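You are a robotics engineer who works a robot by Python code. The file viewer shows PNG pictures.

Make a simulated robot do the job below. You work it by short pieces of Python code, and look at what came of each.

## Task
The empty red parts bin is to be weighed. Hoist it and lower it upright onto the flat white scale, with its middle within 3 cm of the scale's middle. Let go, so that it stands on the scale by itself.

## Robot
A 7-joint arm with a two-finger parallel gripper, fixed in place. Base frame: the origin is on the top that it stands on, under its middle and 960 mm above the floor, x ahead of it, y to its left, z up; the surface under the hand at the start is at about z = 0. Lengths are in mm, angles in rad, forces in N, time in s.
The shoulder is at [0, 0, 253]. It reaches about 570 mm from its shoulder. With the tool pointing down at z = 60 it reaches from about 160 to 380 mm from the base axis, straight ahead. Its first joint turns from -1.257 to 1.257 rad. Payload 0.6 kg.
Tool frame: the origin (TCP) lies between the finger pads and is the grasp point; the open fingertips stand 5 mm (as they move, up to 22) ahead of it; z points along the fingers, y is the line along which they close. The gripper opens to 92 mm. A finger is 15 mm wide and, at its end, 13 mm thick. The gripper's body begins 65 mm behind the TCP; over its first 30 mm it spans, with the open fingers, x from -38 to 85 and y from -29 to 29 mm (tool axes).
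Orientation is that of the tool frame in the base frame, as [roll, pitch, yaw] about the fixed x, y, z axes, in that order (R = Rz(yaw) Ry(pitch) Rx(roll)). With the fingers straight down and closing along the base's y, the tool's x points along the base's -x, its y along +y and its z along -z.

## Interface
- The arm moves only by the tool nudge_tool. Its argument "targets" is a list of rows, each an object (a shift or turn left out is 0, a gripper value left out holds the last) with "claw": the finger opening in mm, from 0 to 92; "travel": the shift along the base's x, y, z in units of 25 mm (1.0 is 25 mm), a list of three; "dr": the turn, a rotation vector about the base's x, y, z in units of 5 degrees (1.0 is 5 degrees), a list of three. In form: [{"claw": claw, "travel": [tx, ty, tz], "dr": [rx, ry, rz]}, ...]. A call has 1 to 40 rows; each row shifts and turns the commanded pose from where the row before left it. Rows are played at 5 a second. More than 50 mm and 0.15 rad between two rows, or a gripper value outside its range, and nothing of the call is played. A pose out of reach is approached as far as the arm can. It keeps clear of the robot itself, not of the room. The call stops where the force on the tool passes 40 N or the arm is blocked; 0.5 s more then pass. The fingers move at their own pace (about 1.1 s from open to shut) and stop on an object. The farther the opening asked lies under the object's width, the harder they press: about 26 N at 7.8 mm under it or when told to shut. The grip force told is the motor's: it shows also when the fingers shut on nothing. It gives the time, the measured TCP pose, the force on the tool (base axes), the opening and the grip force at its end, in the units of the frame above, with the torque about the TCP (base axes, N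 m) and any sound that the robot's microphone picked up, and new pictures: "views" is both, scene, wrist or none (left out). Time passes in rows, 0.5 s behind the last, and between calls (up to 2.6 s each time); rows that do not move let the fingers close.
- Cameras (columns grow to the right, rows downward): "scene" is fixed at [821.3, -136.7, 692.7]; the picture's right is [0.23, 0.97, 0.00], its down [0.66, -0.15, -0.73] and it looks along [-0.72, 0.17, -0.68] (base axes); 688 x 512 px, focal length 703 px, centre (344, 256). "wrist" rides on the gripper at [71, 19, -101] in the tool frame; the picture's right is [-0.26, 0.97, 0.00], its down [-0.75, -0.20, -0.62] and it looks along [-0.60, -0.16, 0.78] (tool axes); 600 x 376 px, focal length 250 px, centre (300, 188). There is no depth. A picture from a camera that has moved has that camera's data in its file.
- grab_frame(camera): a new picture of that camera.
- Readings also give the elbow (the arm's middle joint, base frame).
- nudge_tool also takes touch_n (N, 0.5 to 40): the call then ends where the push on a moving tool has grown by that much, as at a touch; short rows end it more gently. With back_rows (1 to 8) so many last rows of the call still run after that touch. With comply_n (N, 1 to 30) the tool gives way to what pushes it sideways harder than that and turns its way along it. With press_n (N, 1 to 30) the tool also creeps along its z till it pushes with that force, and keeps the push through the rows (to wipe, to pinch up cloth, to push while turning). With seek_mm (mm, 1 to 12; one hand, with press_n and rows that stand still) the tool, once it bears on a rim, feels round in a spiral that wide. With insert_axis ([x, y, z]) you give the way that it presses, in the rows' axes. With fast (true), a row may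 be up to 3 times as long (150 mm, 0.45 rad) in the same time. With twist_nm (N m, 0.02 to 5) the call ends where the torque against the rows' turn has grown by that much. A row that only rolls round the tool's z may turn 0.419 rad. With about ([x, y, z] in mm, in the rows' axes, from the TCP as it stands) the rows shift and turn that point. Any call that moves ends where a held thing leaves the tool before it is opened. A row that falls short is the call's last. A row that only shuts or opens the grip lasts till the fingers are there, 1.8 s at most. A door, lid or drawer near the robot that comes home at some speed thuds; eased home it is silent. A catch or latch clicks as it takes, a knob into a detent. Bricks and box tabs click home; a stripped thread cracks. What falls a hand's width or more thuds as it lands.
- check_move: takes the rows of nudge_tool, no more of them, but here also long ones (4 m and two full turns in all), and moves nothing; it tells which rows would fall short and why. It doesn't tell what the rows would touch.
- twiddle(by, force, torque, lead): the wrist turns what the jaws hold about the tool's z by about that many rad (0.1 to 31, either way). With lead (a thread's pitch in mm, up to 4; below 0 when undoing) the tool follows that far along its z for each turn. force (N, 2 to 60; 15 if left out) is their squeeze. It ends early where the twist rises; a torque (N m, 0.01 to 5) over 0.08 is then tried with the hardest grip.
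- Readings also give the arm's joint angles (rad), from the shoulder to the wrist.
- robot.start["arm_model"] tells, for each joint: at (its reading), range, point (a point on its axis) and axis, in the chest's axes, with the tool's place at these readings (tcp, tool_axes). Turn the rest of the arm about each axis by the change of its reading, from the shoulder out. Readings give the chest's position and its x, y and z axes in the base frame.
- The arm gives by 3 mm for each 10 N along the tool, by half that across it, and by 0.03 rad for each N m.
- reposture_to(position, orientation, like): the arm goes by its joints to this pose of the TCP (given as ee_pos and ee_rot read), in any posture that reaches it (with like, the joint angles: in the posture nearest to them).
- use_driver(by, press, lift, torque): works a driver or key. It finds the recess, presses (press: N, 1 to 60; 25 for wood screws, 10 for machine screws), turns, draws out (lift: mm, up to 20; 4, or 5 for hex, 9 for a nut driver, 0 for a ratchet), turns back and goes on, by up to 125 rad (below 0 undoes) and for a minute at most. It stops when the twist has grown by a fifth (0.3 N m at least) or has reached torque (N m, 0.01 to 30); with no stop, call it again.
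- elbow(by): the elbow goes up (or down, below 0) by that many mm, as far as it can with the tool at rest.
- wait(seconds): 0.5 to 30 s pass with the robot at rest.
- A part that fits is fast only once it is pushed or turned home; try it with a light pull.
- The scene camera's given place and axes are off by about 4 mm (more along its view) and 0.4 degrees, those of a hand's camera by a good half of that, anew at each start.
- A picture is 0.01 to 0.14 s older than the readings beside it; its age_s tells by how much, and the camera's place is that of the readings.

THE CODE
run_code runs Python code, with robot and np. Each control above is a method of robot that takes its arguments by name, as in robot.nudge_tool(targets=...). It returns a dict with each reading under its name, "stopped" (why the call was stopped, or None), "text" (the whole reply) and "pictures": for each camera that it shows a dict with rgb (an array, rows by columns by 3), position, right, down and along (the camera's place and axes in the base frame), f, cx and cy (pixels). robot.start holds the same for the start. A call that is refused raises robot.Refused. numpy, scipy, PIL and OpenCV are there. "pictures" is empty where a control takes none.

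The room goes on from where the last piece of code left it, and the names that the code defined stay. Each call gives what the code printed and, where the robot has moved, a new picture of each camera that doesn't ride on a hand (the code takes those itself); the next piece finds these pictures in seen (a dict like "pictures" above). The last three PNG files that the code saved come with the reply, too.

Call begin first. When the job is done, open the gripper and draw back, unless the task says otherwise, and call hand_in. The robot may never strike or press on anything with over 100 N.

Request:
begin()

```text
The code runs in /workdir/runs/start0.
time_s: 0.0
ee_pos: [252.0, 90.0, 251.1]
ee_rot: [3.139, 0.0, 3.14]
force: [-0.1, -0.5, 0.4]
torque: [-0.01, -0.01, 0.01]
grip_width: 91.8
gripper_force: 0.0
joint angles: [-0.344, 0.288, 0.0, 1.368, 0.0, 1.485, 0.344]
elbow: [73.2, 26.0, 427.2]
chest position: [-0.4, -0.7, 253.6]
chest axes: [[1.0, 0.0, 0.0], [0.0, 1.0, 0.0], [0.0, 0.0, 1.0]]
at 0 s; pictures: scene
```

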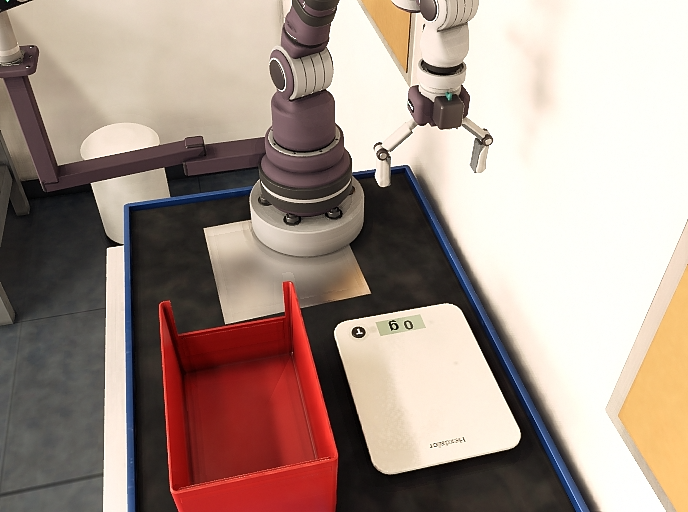

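```python
from PIL import Image
import json
print(robot.start.keys())
print(robot.start['arm_model'])
for c in ['scene','wrist']:
    r=robot.grab_frame(camera=c)
    p=r['pictures'][c]
    print({k:v for k,v in p.items() if k!='rgb'})
    Image.fromarray(p['rgb']).resize((p['rgb'].shape[1]*2,p['rgb'].shape[0]*2),Image.LANCZOS).save(c+'0.png')
    globals()[c+'0']=p
print(r['text'])
```

```text
dict_keys(['stopped', 'text', 'time_s', 'ee_pos', 'ee_rot', 'force', 'torque', 'grip_width', 'gripper_force', 'joint angles', 'elbow', 'chest position', 'chest axes', 'pictures', 'arm_model'])
{'at': [-0.3447, 0.28833, 0.0, 1.36886, 0.0, 1.48458, 0.3447], 'range': [[-1.20428, 1.20428], [-1.46608, 2.05949], [-2.56563, 2.56563], [0.03491, 2.56563], [-1.46608, 1.46608], [-2.00713, 2.00713], [-3.00197, 3.00197]], 'point': [[0.0, 0.0, -103.0], [0.0, 0.0, 0.0], [15.3, 5.5, 54.7], [71.2, 25.6, 175.8], [207.1, 74.3, 186.0], [251.2, 90.2, 181.9], [251.2, 90.2, 123.9]], 'axis': [[0.0, 0.0, -1.0], [-0.3379, 0.9412, 0.0], [0.2676, 0.096, 0.9587], [-0.3379, 0.9412, 0.0], [-0.0812, -0.0291, -0.9963], [-0.3379, 0.9412, 0.0], [-0.0001, 0.0, -1.0]], 'slides': [False, False, False, False, False, False, False], 'tcp': [251.2, 90.2, -2.1], 'tool_axes': [[-1.0, -0.0001, 0.0001], [-0.0001, 1.0, 0.0], [-0.0001, 0.0, -1.0]]}
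{'position': array([ 821.3, -136.7,  692.7]), 'right': array([0.2253, 0.9743, 0.    ]), 'down': array([ 0.6608, -0.1528, -0.7349]), 'along': array([-0.716 ,  0.1656, -0.6782]), 'f': 703.4, 'cx': 344.0, 'cy': 256.0, 'age_s': 0.106}
{'position': array([178.9, 108. , 353.3]), 'right': array([ 2.625e-01,  9.649e-01, -2.000e-04]), 'down': array([ 0.7527, -0.2047,  0.6258]), 'along': array([ 0.6037, -0.1644, -0.7801]), 'f': 249.9, 'cx': 300.0, 'cy': 188.0, 'age_s': 0.131}
taken
at 0 s; pictures: scene0.png, wrist0.png
```

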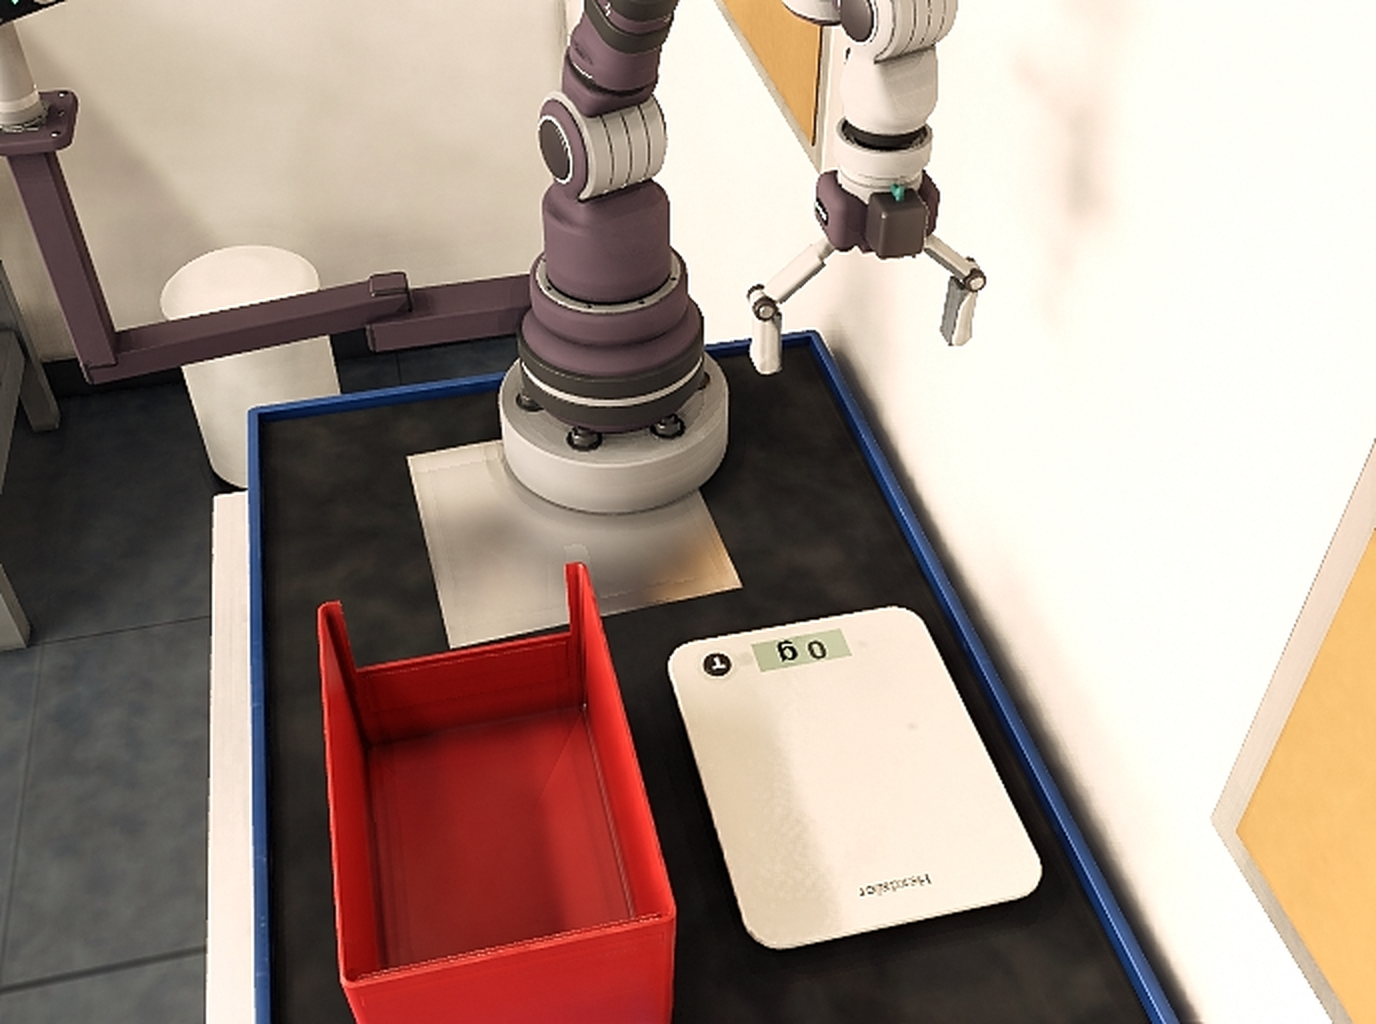

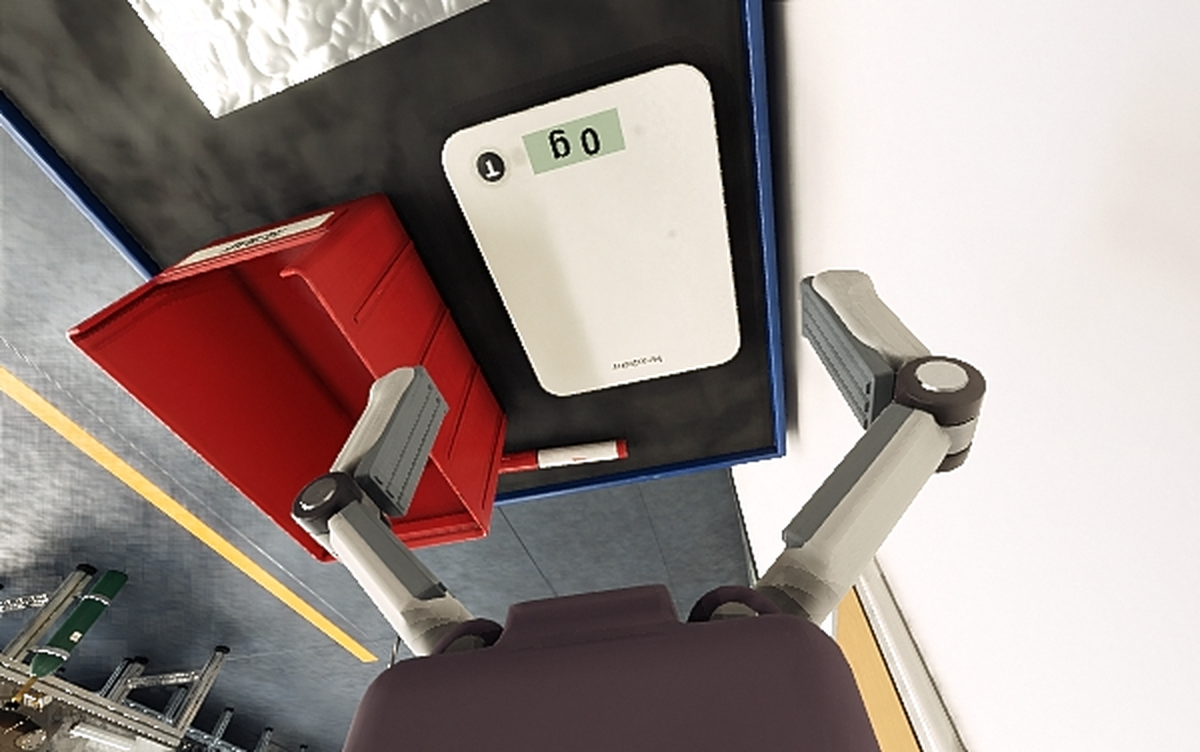

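```python
def ray(p,u,v,s=2):
    u=(u+0.5)/s-0.5; v=(v+0.5)/s-0.5
    d=p['along']+p['right']*(u-p['cx'])/p['f']+p['down']*(v-p['cy'])/p['f']
    return np.array(p['position'],float), d/np.linalg.norm(d)
def tri(*rays):
    A=np.zeros((3,3));b=np.zeros(3)
    for o,d in rays:
        M=np.eye(3)-np.outer(d,d);A+=M;b+=M@o
    x=np.linalg.solve(A,b)
    return x.round(1),[round(float(np.linalg.norm(np.cross(x-o,d))),1) for o,d in rays]
def onz(r,z):
    o,d=r; return (o+d*(z-o[2])/d[2]).round(1)
def proj(p,X,s=1):
    d=np.array(X,float)-p['position']; z=d@p['along']
    return (np.array([p['cx']+p['f']*(d@p['right'])/z,p['cy']+p['f']*(d@p['down'])/z])+0.5)*s-0.5
pts={'postL':((322,606),(70,333)),'postR':((580,563),(290,268)),'backL':((345,984),(325,561)),'backR':((675,917),(487,536)),
'T':((716,664),(490,166)),'dispA':((752,645),(521,136)),'dispB':((845,629),(617,108)),'dispC':((851,656),(625,149)),'dispD':((760,672),(535,174)),'logo':((896,886),(637,363)),'plate':((743,587),(490,0)),'plate2':((450,648),(218,118)),'dot':((912,726),(672,233))}
for k,(a,b) in pts.items():
    print(k,tri(ray(scene0,*a),ray(wrist0,*b)))
Image.fromarray(scene0['rgb']).crop((140,260,360,512)).resize((1100,1260),Image.LANCZOS).save('a.png')
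Image.fromarray(wrist0['rgb']).crop((20,70,280,300)).resize((1300,1150),Image.LANCZOS).save('b.png')
```

```text
postL (array([ 250.1, -213.5,  124.3]), [0.1, 0.1])
postR (array([248.5, -69.3, 125.4]), [1.5, 1.5])
backL (array([ 484.4, -212.3,  125.7]), [0.2, 0.2])
backR (array([484.9, -66.1, 127. ]), [0.9, 0.9])
T (array([251.9,  13.7,  18.7]), [0.9, 0.9])
dispA (array([240.7,  39.7,  18.2]), [0.3, 0.3])
dispB (array([241.3, 101.4,  18.9]), [0.2, 0.2])
dispC (array([264.6,  99.4,  18.8]), [1.2, 1.2])
dispD (array([264.2,  39.5,  18.2]), [1.2, 1.2])
logo (array([430.7,  70.7,  20.1]), [0.4, 0.4])
plate (array([174.2,  48.3,   4.3]), [2.9, 2.9])
plate2 (array([ 182.7, -149.2,   -1.2]), [1.1, 1.1])
dot (array([326.6, 118.1,  18.8]), [1.2, 1.2])
at 0 s; pictures: a.png, b.png
```

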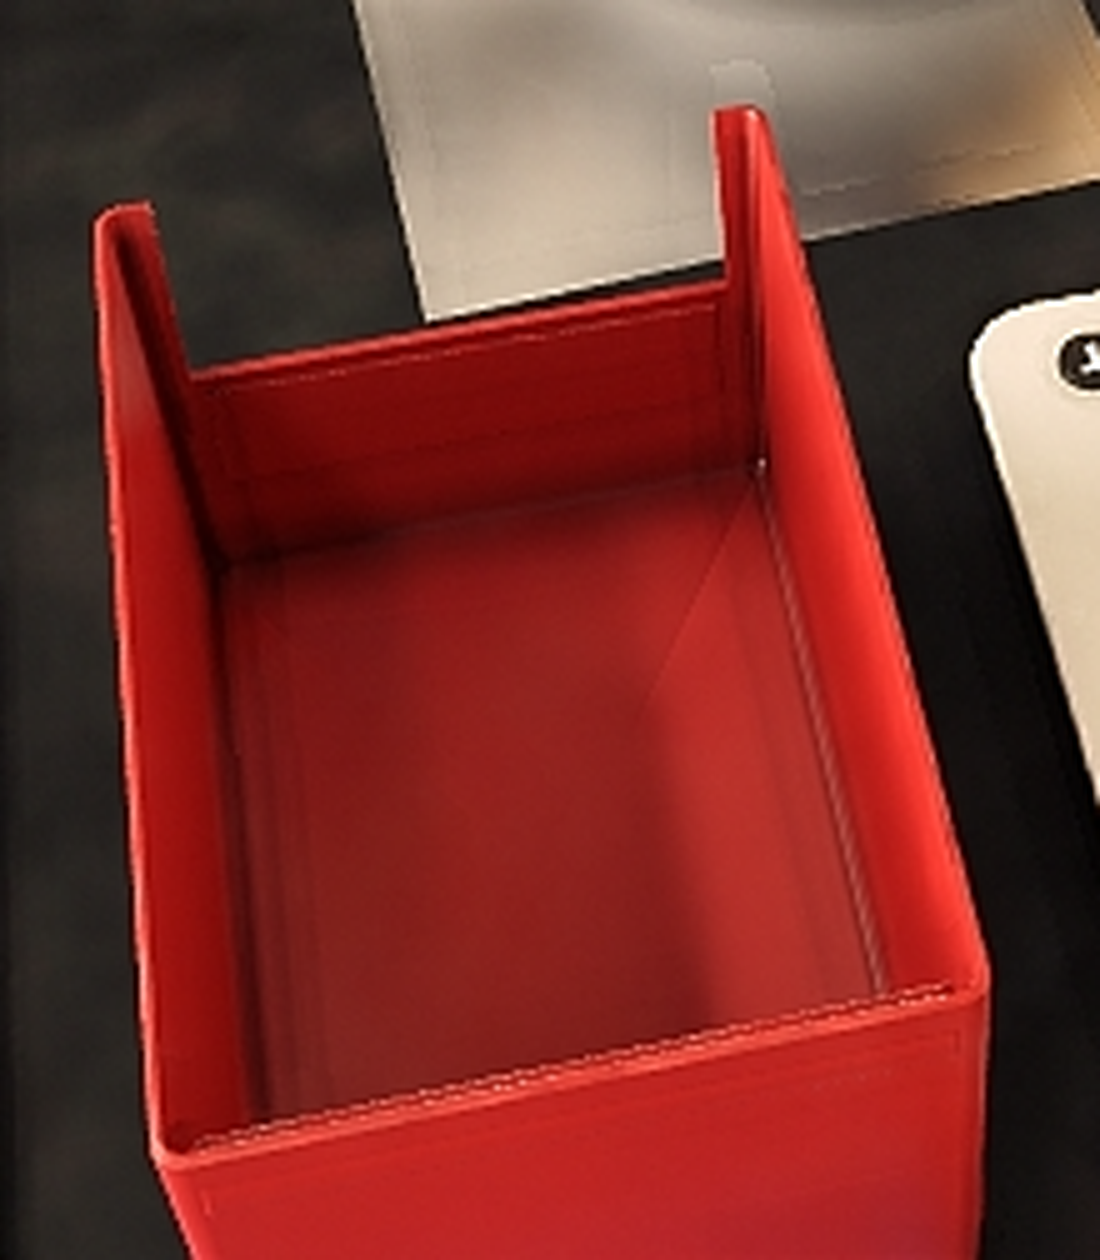

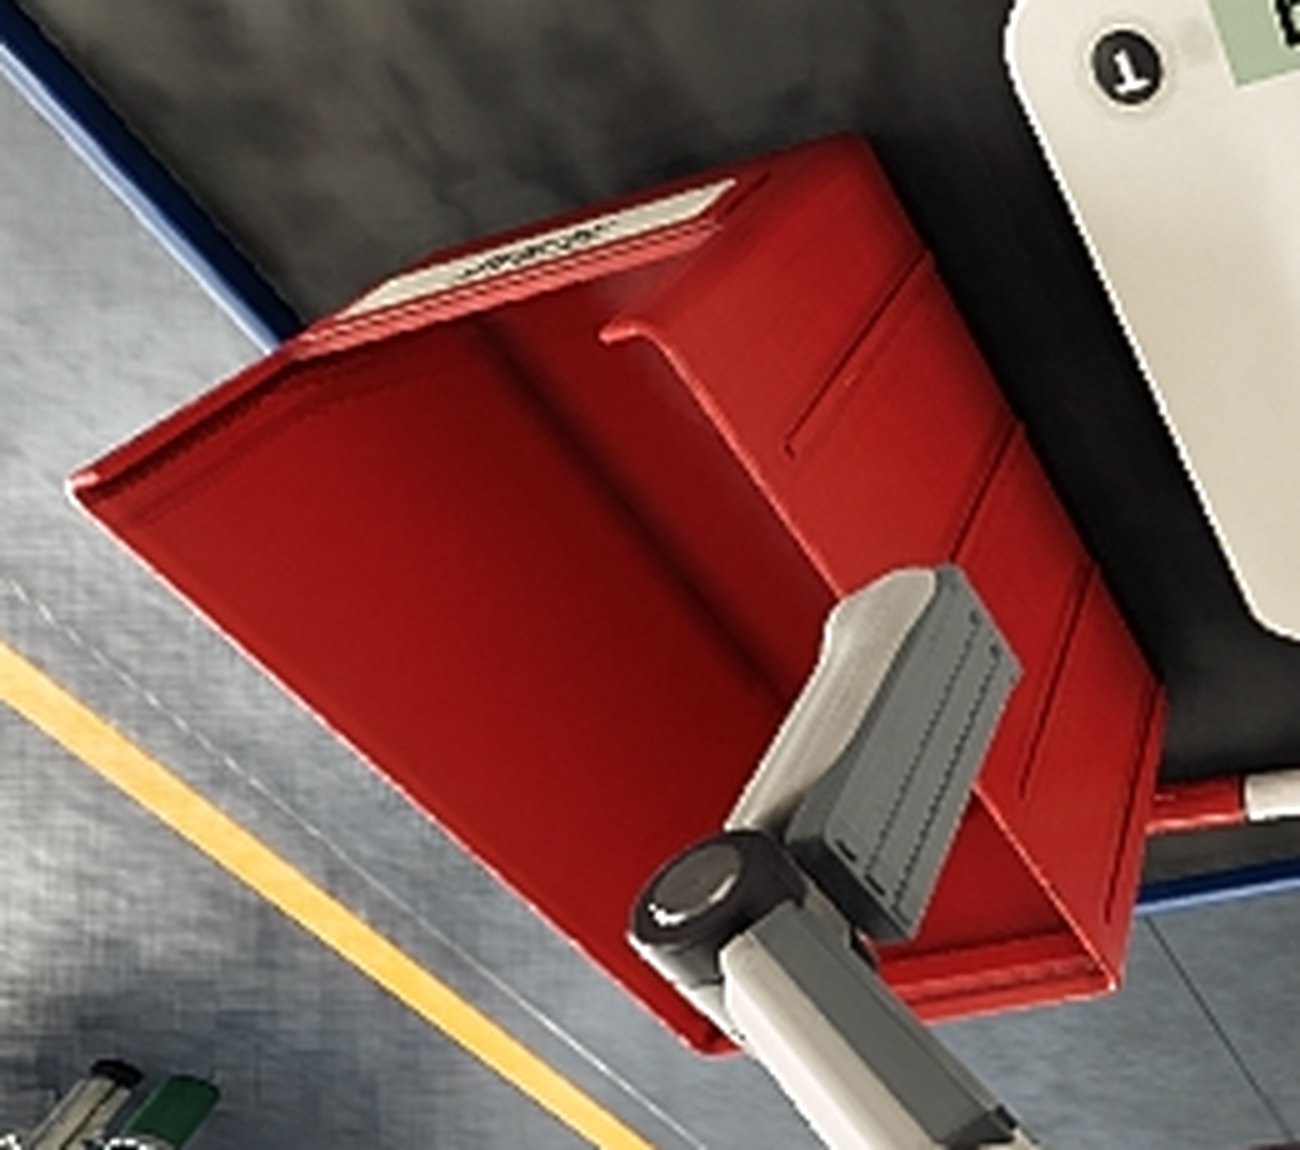

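```python
import cv2
def ortho(p,z,x0=150,x1=600,y0=-280,y1=260,s=2):
    xs=np.arange(x0,x1,1/s); ys=np.arange(y0,y1,1/s)
    Y,X=np.meshgrid(ys,xs)
    D=np.stack([X,Y,np.full_like(X,z)],-1)-p['position']
    zz=D@p['along']
    u=p['cx']+p['f']*(D@p['right'])/zz; v=p['cy']+p['f']*(D@p['down'])/zz
    im=cv2.remap(np.ascontiguousarray(p['rgb']),u.astype(np.float32),v.astype(np.float32),cv2.INTER_CUBIC)
    for x in range(int(np.ceil(x0/50)*50),x1,50):
        cv2.line(im,(0,int((x-x0)*s)),(im.shape[1],int((x-x0)*s)),(0,255,255),1); cv2.putText(im,str(x),(2,int((x-x0)*s)-2),0,0.45,(0,255,0),1)
    for y in range(int(np.ceil(y0/50)*50),y1,50):
        cv2.line(im,(int((y-y0)*s),0),(int((y-y0)*s),im.shape[0]),(0,255,255),1); cv2.putText(im,str(y),(int((y-y0)*s)+2,12),0,0.45,(0,255,0),1)
    return im
Image.fromarray(ortho(scene0,19)).save('a.png')
Image.fromarray(ortho(wrist0,19)).save('b.png')
for nm,(u,v) in {'rib1top':(790,455),'rib3top':(1025,795),'rib4top':(1108,920)}.items():
    o,d=ray(wrist0,u/5+20,v/5+70,1); print(nm,(o+d*(-67-o[1])/d[1]).round(1))
for nm,(u,v) in {'rib1b':(925,255),'rib2b':(1015,422),'rib3b':(1095,568),'rib4b':(1160,685),'corner':(860,137)}.items():
    print(nm,onz(ray(wrist0,u/5+20,v/5+70,1),0))
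```

```text
rib1top [291.4 -67.  111.5]
rib3top [411.6 -67.  110.2]
rib4top [471. -67. 111.]
rib1b [291.5 -69.6   0. ]
rib2b [351.3 -69.5   0. ]
rib3b [414. -69.   0.]
rib4b [473.4 -68.2   0. ]
corner [255.2 -70.    0. ]
at 0 s; pictures: a.png, b.png
```

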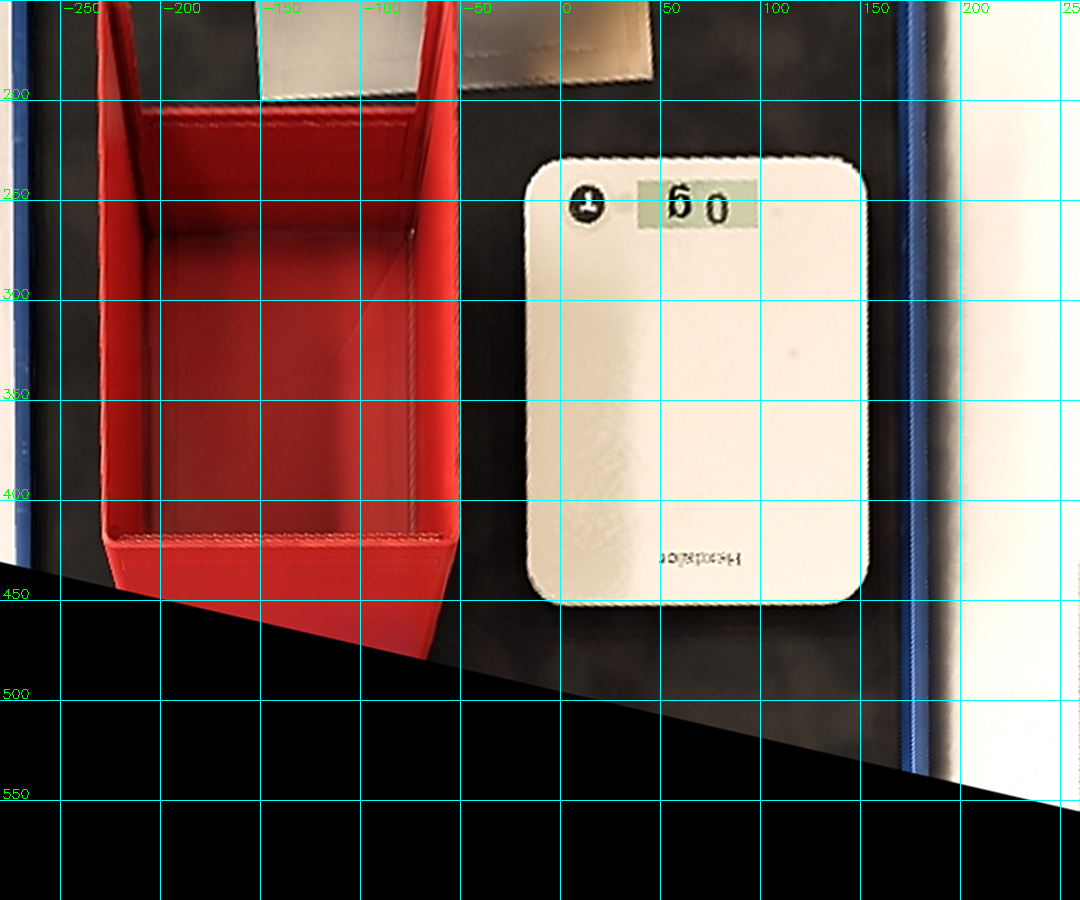

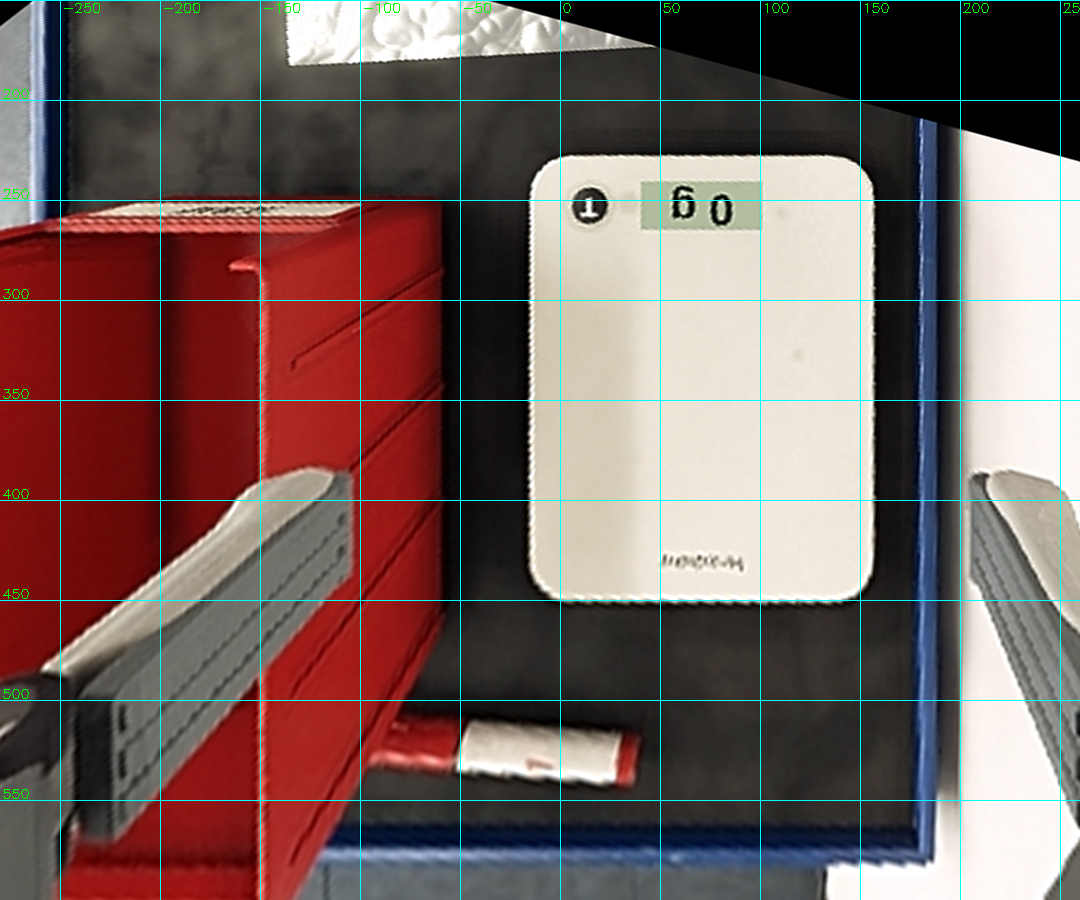

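```python
from scipy.spatial.transform import Rotation as Rot
print('wall at floor',onz(ray(wrist0,733,475),-960),onz(ray(wrist0,753,580),-960))
R0=np.diag([-1.,1,-1])
def ori(lean=0,yaw=0,roll=0):
    return Rot.from_euler('z',yaw,degrees=True).as_matrix()@Rot.from_euler('x',roll,degrees=True).as_matrix()@Rot.from_euler('y',-lean,degrees=True).as_matrix()@R0
last=robot.start
cmdP=np.array(last['ee_pos'],float); cmdR=Rot.from_euler('xyz',last['ee_rot']).as_matrix()
def rows_to(P,R,claw=None,step=12,rstep=3,P0=None,Rs=None,ease=True):
    P0=cmdP if P0 is None else P0; Rs=cmdR if Rs is None else Rs
    d=np.array(P,float)-P0; rv=Rot.from_matrix(R@Rs.T).as_rotvec(degrees=True)
    n=int(max(1,np.ceil(np.linalg.norm(d)/step),np.ceil(np.linalg.norm(rv)/rstep)))
    w=np.ones(n)
    if ease and n>=3: w=np.r_[0.33,0.67,np.ones(n-2),0.67,0.33]
    w=w/w.sum(); rows=[]
    for a in w:
        r={'travel':(d*a/25).tolist(),'dr':(rv*a/5).tolist()}
        if claw is not None: r['claw']=claw
        rows.append(r)
    return rows
def show(r):
    print({k:r[k] for k in ['stopped','time_s','ee_pos','ee_rot','force','torque','grip_width','gripper_force','joint angles','elbow']})
def go(P,R,claw=None,step=12,rstep=3,**kw):
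    global cmdP,cmdR,last
    rows=rows_to(P,R,claw,step,rstep)
    r=robot.nudge_tool(targets=rows,**kw); last=r
    print(r['text'])
    if r['stopped']:
        cmdP=np.array(r['ee_pos'],float); cmdR=Rot.from_euler('xyz',r['ee_rot']).as_matrix()
    else:
        cmdP=np.array(P,float); cmdR=R
    return r
def snap(c,name=None,s=2):
    p=robot.grab_frame(camera=c)['pictures'][c]
    Image.fromarray(p['rgb']).resize((p['rgb'].shape[1]*s,p['rgb'].shape[0]*s),Image.LANCZOS).save((name or c)+'.png')
    return p
P=[376,-68,185];R=ori(12)
rows=rows_to(P,R,40)
print(robot.check_move(targets=rows)['text'])
```

```text
wall at floor [1821.7  210.1 -960. ] [2654.4  224.7 -960. ]
every row is in reach
at 0 s; pictures: scene
```

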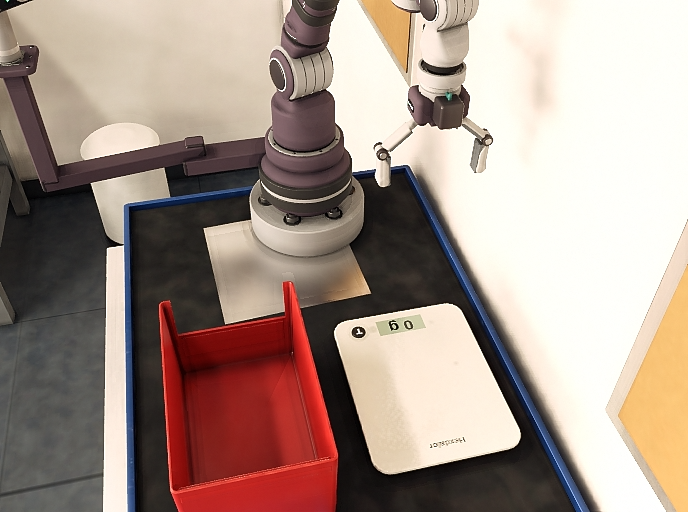

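```python
r=go([376,-68,185],ori(12),40)
w1=snap('wrist')
```

```text
time_s: 4.5
ee_pos: [374.0, -68.0, 184.6]
ee_rot: [-3.138, 0.21, -3.138]
force: [0.2, 0.9, 0.2]
torque: [-0.01, -0.01, 0.03]
grip_width: 40.2
gripper_force: 0.0
joint angles: [0.206, 0.806, -0.054, 0.902, -0.248, 1.22, 0.0]
elbow: [148.6, -31.8, 366.8]
joints allow a turn about the tool's z of: [4.189, -3.665]
chest position: [-0.4, -0.7, 253.6]
chest axes: [[1.0, 0.0, 0.0], [0.0, 1.0, 0.0], [0.0, 0.0, 1.0]]
at 4 s; pictures: scene, wrist.png
```

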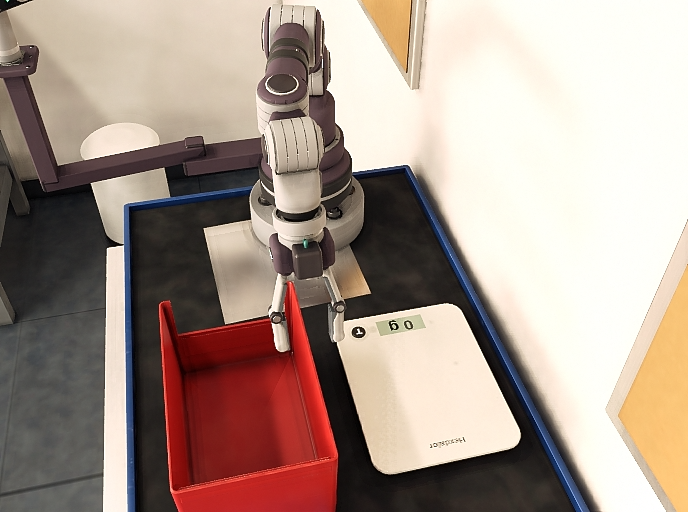

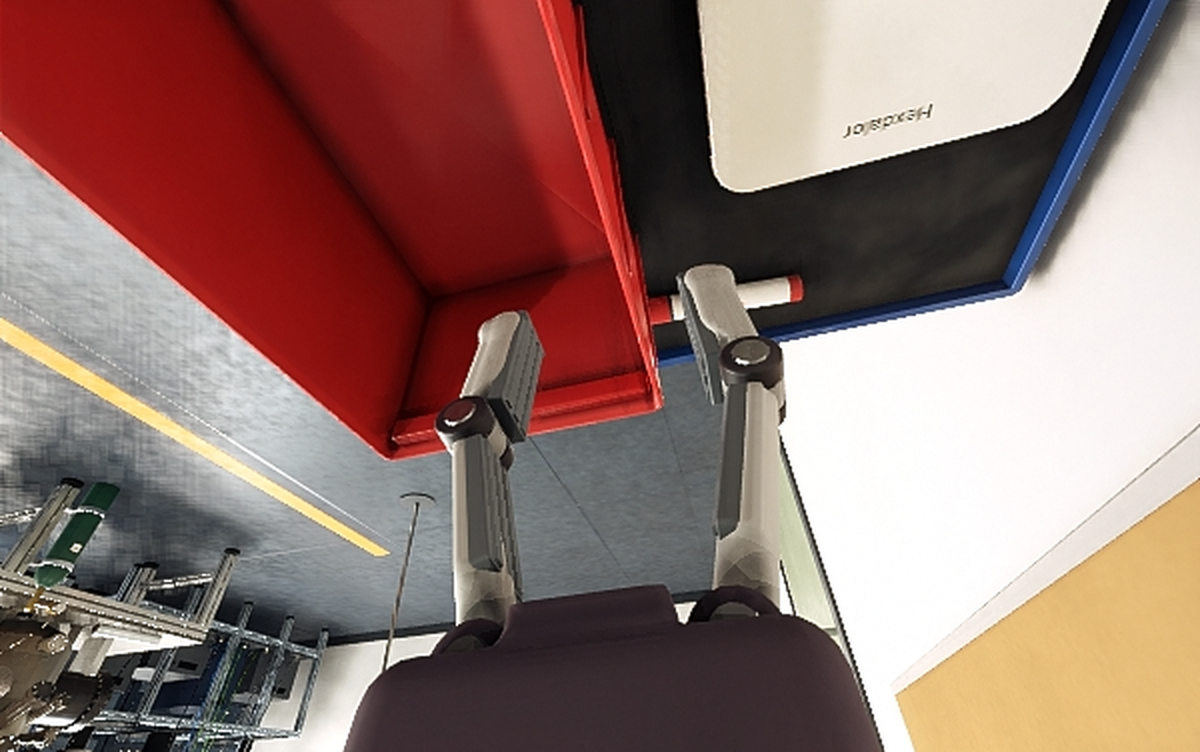

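```python
print(w1['position'])
print('backR',tri(ray(w1,660,407),ray(wrist0,487,536)),tri(ray(w1,660,407),ray(scene0,675,917)))
print('backL',tri(ray(w1,390,459),ray(wrist0,325,561)),tri(ray(w1,390,459),ray(scene0,345,984)))
print('logo',tri(ray(w1,889,121),ray(wrist0,637,363)))
print('rimcorner',tri(ray(w1,1016,290),ray(wrist0,784,455)))
Image.fromarray(ortho(w1,125,x0=250,x1=520,y0=-240,y1=0,s=4)).save('a.png')
Image.fromarray(w1['rgb']).crop((240,0,380,220)).resize((840,1320),Image.LANCZOS).save('b.png')
Image.fromarray(ortho(scene0,125,x0=230,x1=520,y0=-240,y1=0,s=4)).save('c.png')
```

```text
[283.2 -48.7 269.9]
backR (array([478. , -63.3, 131.4]), [0.4, 0.4]) (array([484.8, -64.5, 126. ]), [0.7, 0.7])
backL (array([ 483.7, -211.2,  126.4]), [0.2, 0.2]) (array([ 484.6, -212.2,  126. ]), [0.3, 0.3])
logo (array([426.1,  71.8,  26.5]), [0.2, 0.2])
rimcorner (array([582.4, 185.8,  16.6]), [0.3, 0.3])
at 4 s; pictures: a.png, b.png, c.png
```

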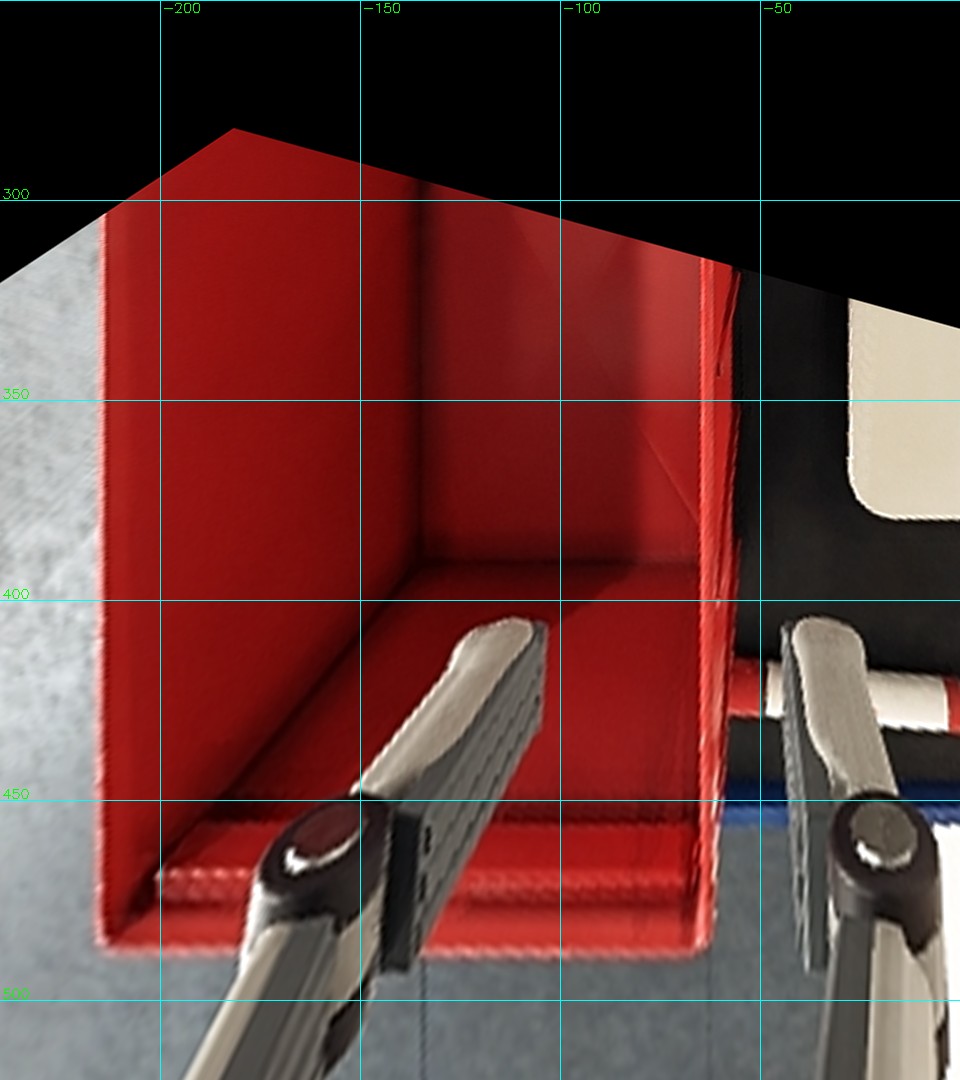

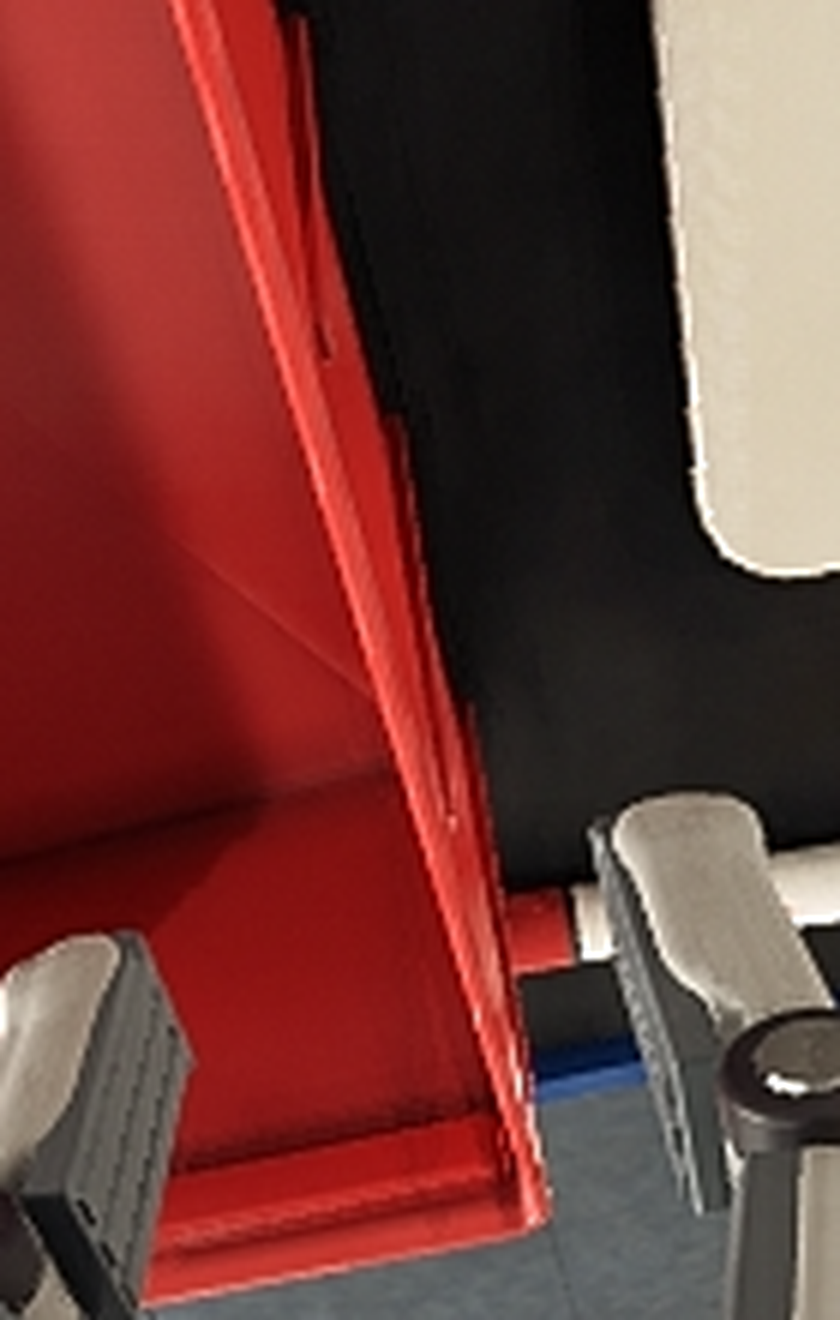

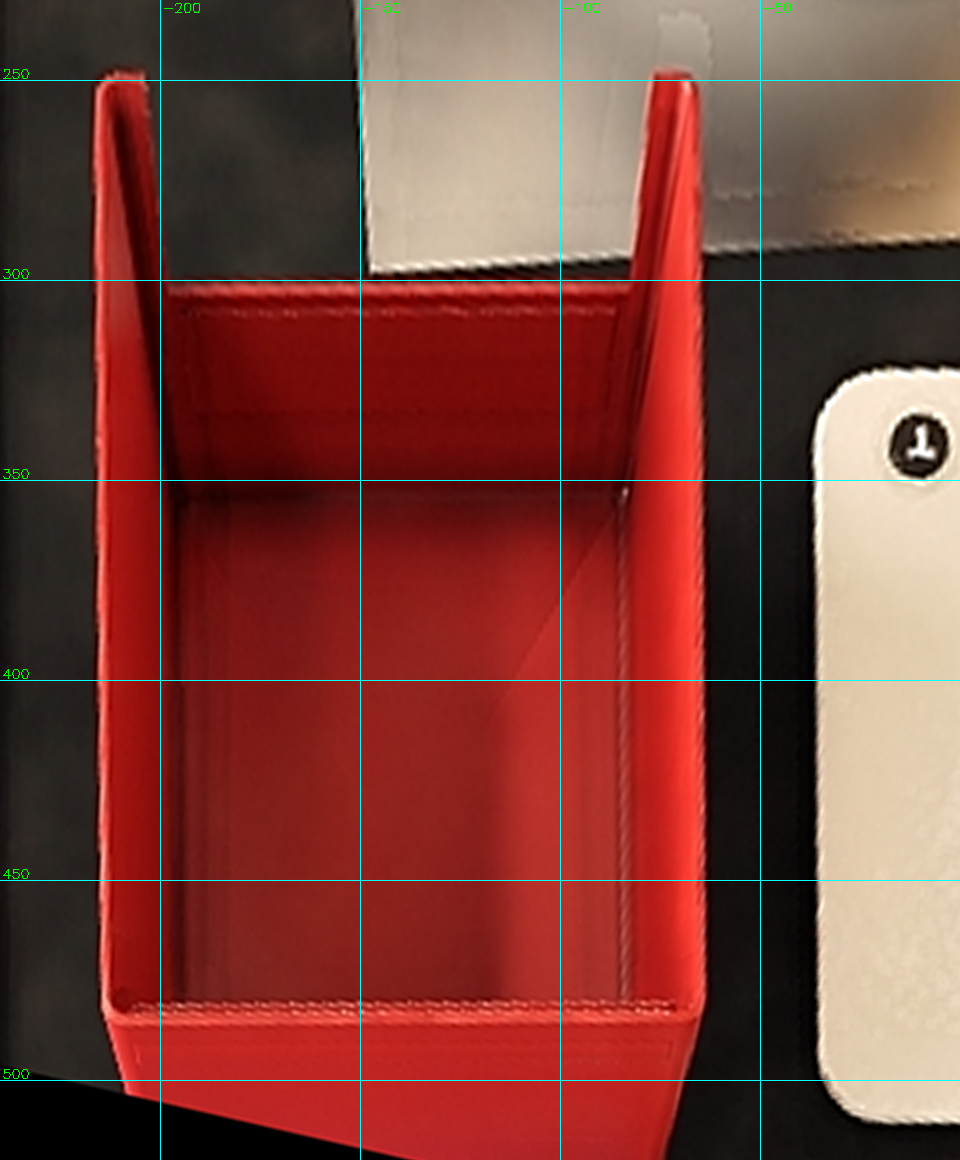

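```python
r=go([377,-64.5,160],ori(12),30)
r=go([377,-64.5,106],ori(12),30,step=5,touch_n=5)
w2=snap('wrist')
```

```text
time_s: 5.8
ee_pos: [376.1, -64.4, 159.3]
ee_rot: [-3.136, 0.21, -3.138]
force: [-0.4, -0.6, -0.6]
torque: [0.03, 0.0, 0.01]
grip_width: 30.1
gripper_force: 0.1
joint angles: [0.175, 0.833, -0.086, 0.99, -0.239, 1.107, -0.003]
elbow: [150.8, -28.5, 362.7]
joints allow a turn about the tool's z of: [4.189, -3.84]
chest position: [-0.4, -0.7, 253.6]
chest axes: [[1.0, 0.0, 0.0], [0.0, 1.0, 0.0], [0.0, 0.0, 1.0]]
time_s: 8.9
ee_pos: [376.9, -64.3, 106.2]
ee_rot: [-3.136, 0.21, -3.138]
force: [0.3, -0.9, 0.0]
torque: [0.0, -0.02, 0.02]
grip_width: 30.1
gripper_force: 0.0
joint angles: [0.152, 0.922, -0.124, 1.112, -0.223, 0.892, -0.03]
elbow: [163.4, -26.9, 348.3]
joints allow a turn about the tool's z of: [4.538, -4.014]
chest position: [-0.4, -0.7, 253.6]
chest axes: [[1.0, 0.0, 0.0], [0.0, 1.0, 0.0], [0.0, 0.0, 1.0]]
at 9 s; pictures: scene, wrist.png
```

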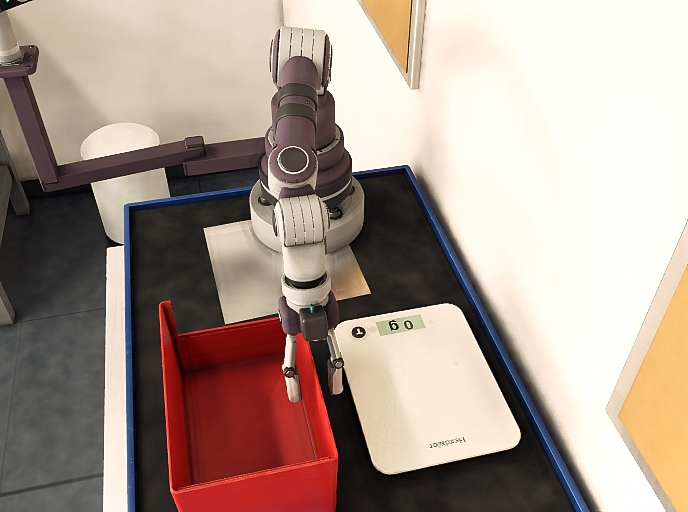

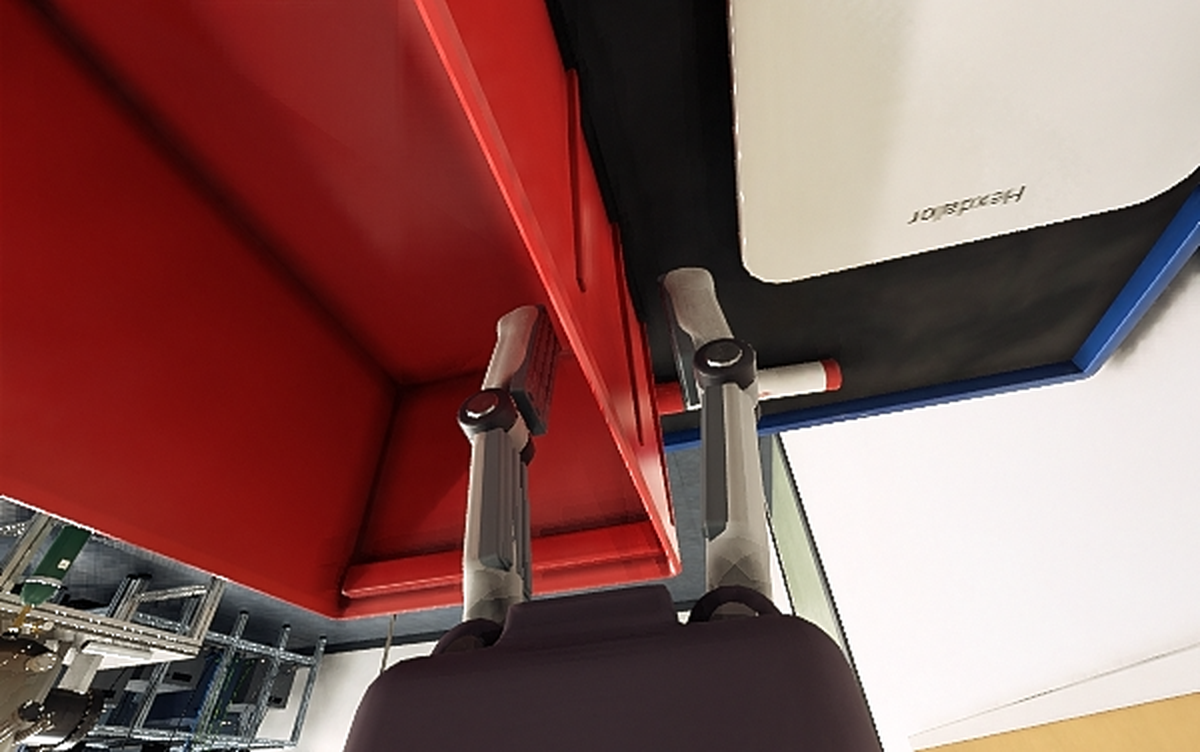

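```python
print(w2['position'])
Image.fromarray(w2['rgb']).crop((210,90,400,310)).resize((1140,1320),Image.LANCZOS).save('b.png')
for uv in [(424,10),(520,215),(600,395),(672,560)]:
    print(onz(ray(w2,*uv),125))
# pad corners on their planes
for uv,y in [((664,280),-64.3+15),((690,407),-64.3+15),((540,307),-64.3-15),((535,433),-64.3-15),((548,428),-64.3-15)]:
    o,d=ray(w2,*uv); print(uv,(o+d*(y-o[1])/d[1]).round(1))
Image.fromarray(seen['scene']['rgb']).crop((250,300,380,430)).resize((1040,1040),Image.LANCZOS).save('a.png')
```

```text
[284.9 -45.6 190. ]
[296.4 -64.8 125. ]
[322.3 -64.2 125. ]
[367.4 -64.1 125. ]
[473.1 -64.2 125. ]
(664, 280) [ 950.7  -49.3 -589.4]
(690, 407) [1015.3  -49.3 -320. ]
(540, 307) [369.3 -79.3  90.4]
(535, 433) [369.3 -79.3 130.1]
(548, 428) [377.4 -79.3 123.7]
at 9 s; pictures: b.png, a.png
```

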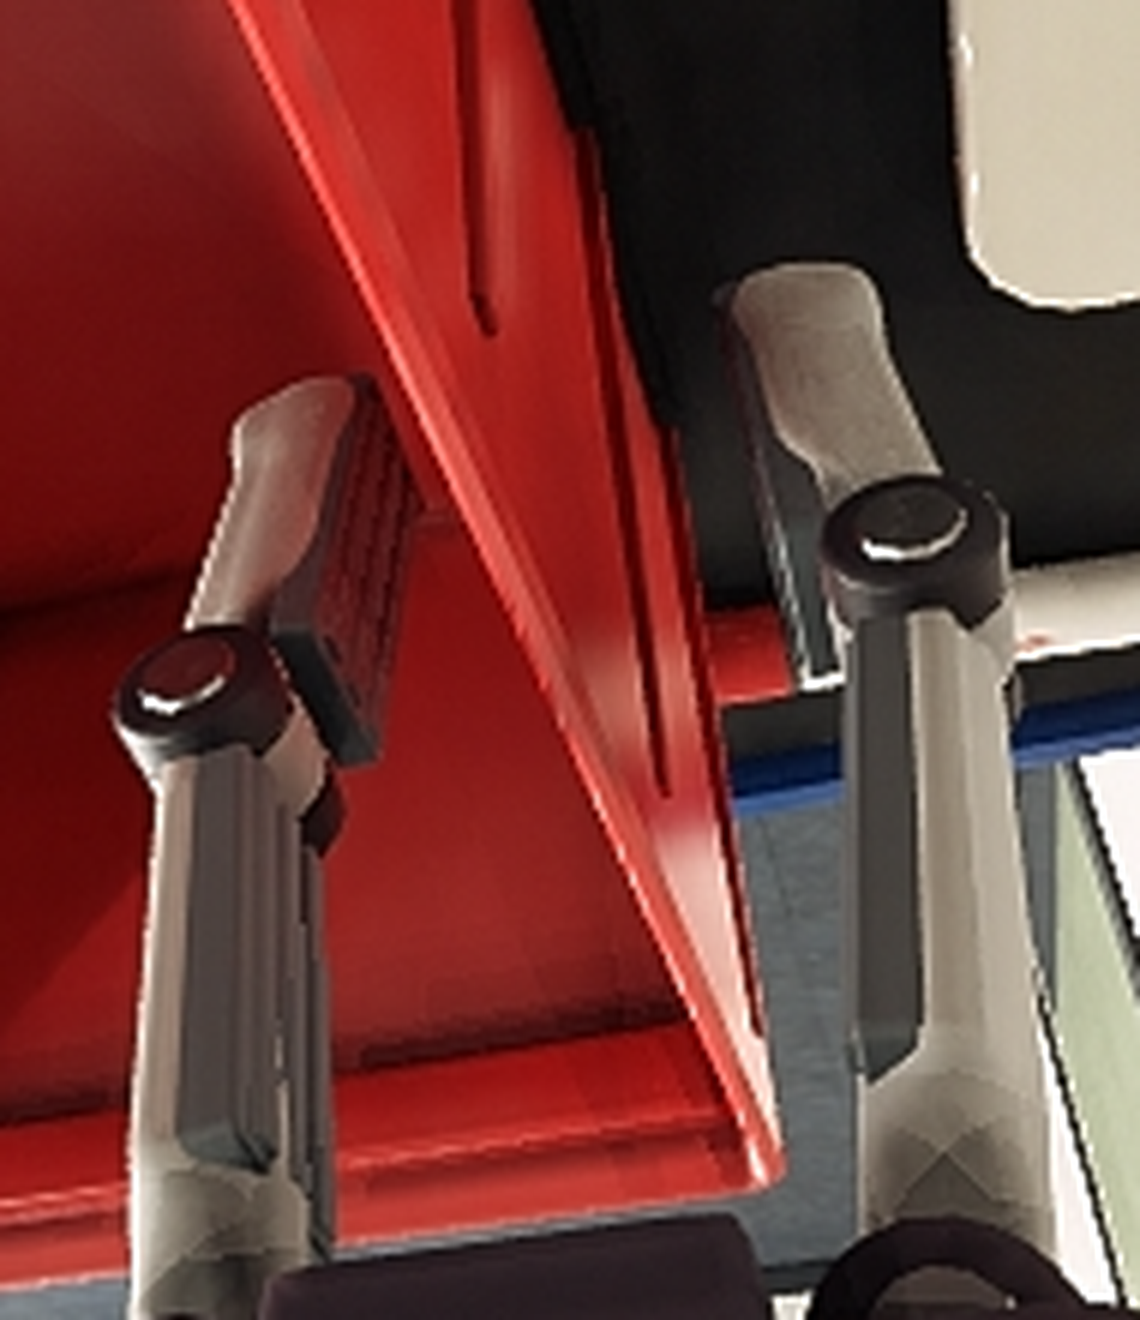

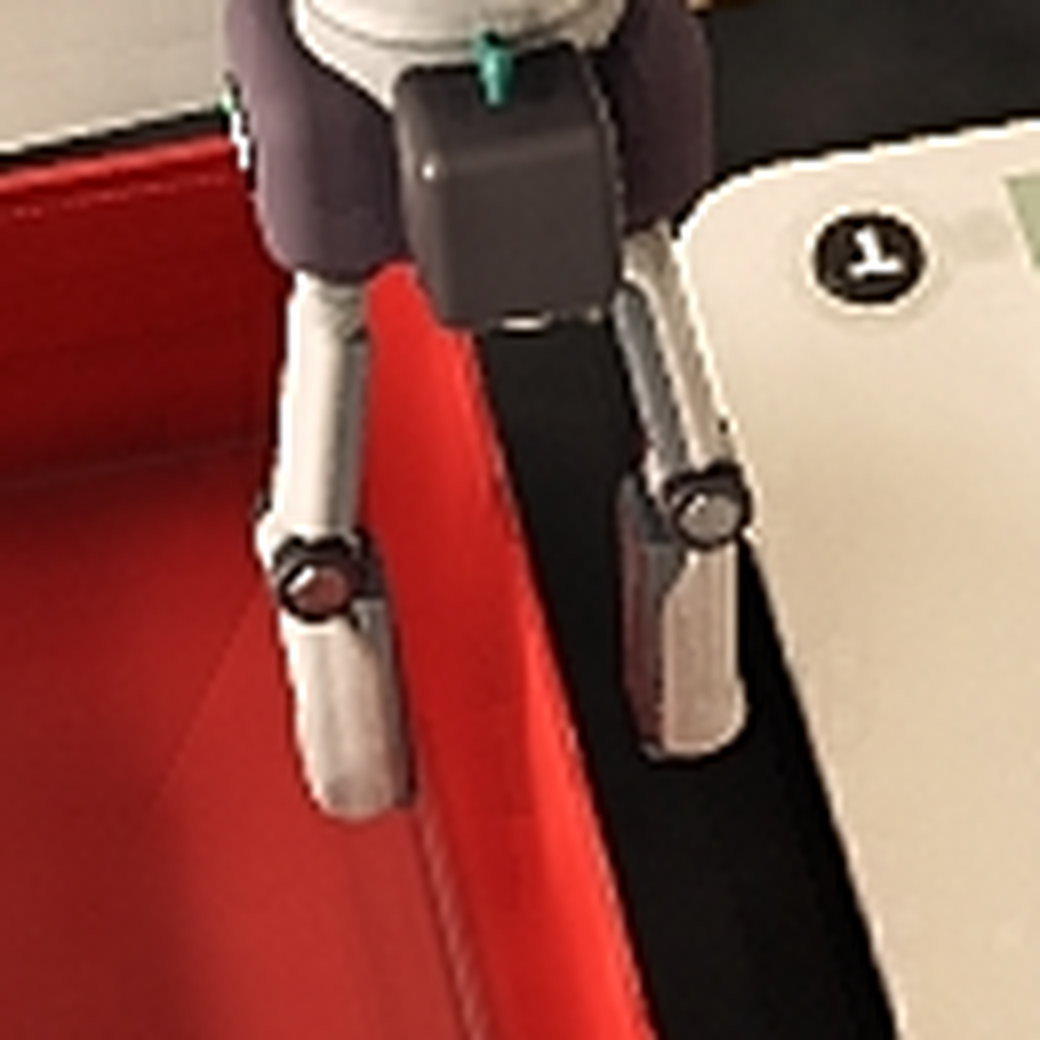

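```python
r=go([374,-64.8,106],ori(12),30)
print(robot.wait(seconds=1)['text'])
z=[0,0,0]
r=robot.nudge_tool(targets=[{'claw':c} for c in [22,14,9,5,0,0,0]])
print(r['text'])
w3=snap('wrist')
```

```text
time_s: 9.5
ee_pos: [373.4, -63.9, 105.7]
ee_rot: [-3.138, 0.21, -3.138]
force: [-0.4, -0.3, -0.7]
torque: [0.01, 0.0, -0.02]
grip_width: 30.1
gripper_force: 0.1
joint angles: [0.148, 0.904, -0.131, 1.15, -0.225, 0.873, -0.033]
elbow: [161.0, -25.5, 354.3]
joints allow a turn about the tool's z of: [4.363, -4.014]
chest position: [-0.4, -0.7, 253.6]
chest axes: [[1.0, 0.0, 0.0], [0.0, 1.0, 0.0], [0.0, 0.0, 1.0]]
time_s: 10.5
ee_pos: [373.3, -64.0, 105.8]
ee_rot: [-3.136, 0.21, -3.138]
force: [0.9, 0.6, 0.0]
mean force: [-0.1, -0.11, -0.22]
torque: [0.01, -0.01, -0.03]
grip_width: 30.5
gripper_force: 0.1
joint angles: [0.148, 0.904, -0.131, 1.15, -0.225, 0.873, -0.033]
elbow: [161.0, -25.5, 354.3]
chest position: [-0.4, -0.7, 253.6]
chest axes: [[1.0, 0.0, 0.0], [0.0, 1.0, 0.0], [0.0, 0.0, 1.0]]
time_s: 12.8
ee_pos: [373.4, -64.0, 105.8]
ee_rot: [-3.136, 0.21, -3.138]
force: [0.3, -0.2, -0.6]
mean force: [-0.05, 0.05, 0.14]
torque: [0.03, -0.21, -0.02]
grip_width: 3.3
gripper_force: 24.0
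joint angles: [0.148, 0.904, -0.131, 1.15, -0.225, 0.874, -0.033]
elbow: [161.0, -25.5, 354.3]
joints allow a turn about the tool's z of: [4.363, -4.014]
chest position: [-0.4, -0.7, 253.6]
chest axes: [[1.0, 0.0, 0.0], [0.0, 1.0, 0.0], [0.0, 0.0, 1.0]]
at 13 s; pictures: scene, wrist.png
```

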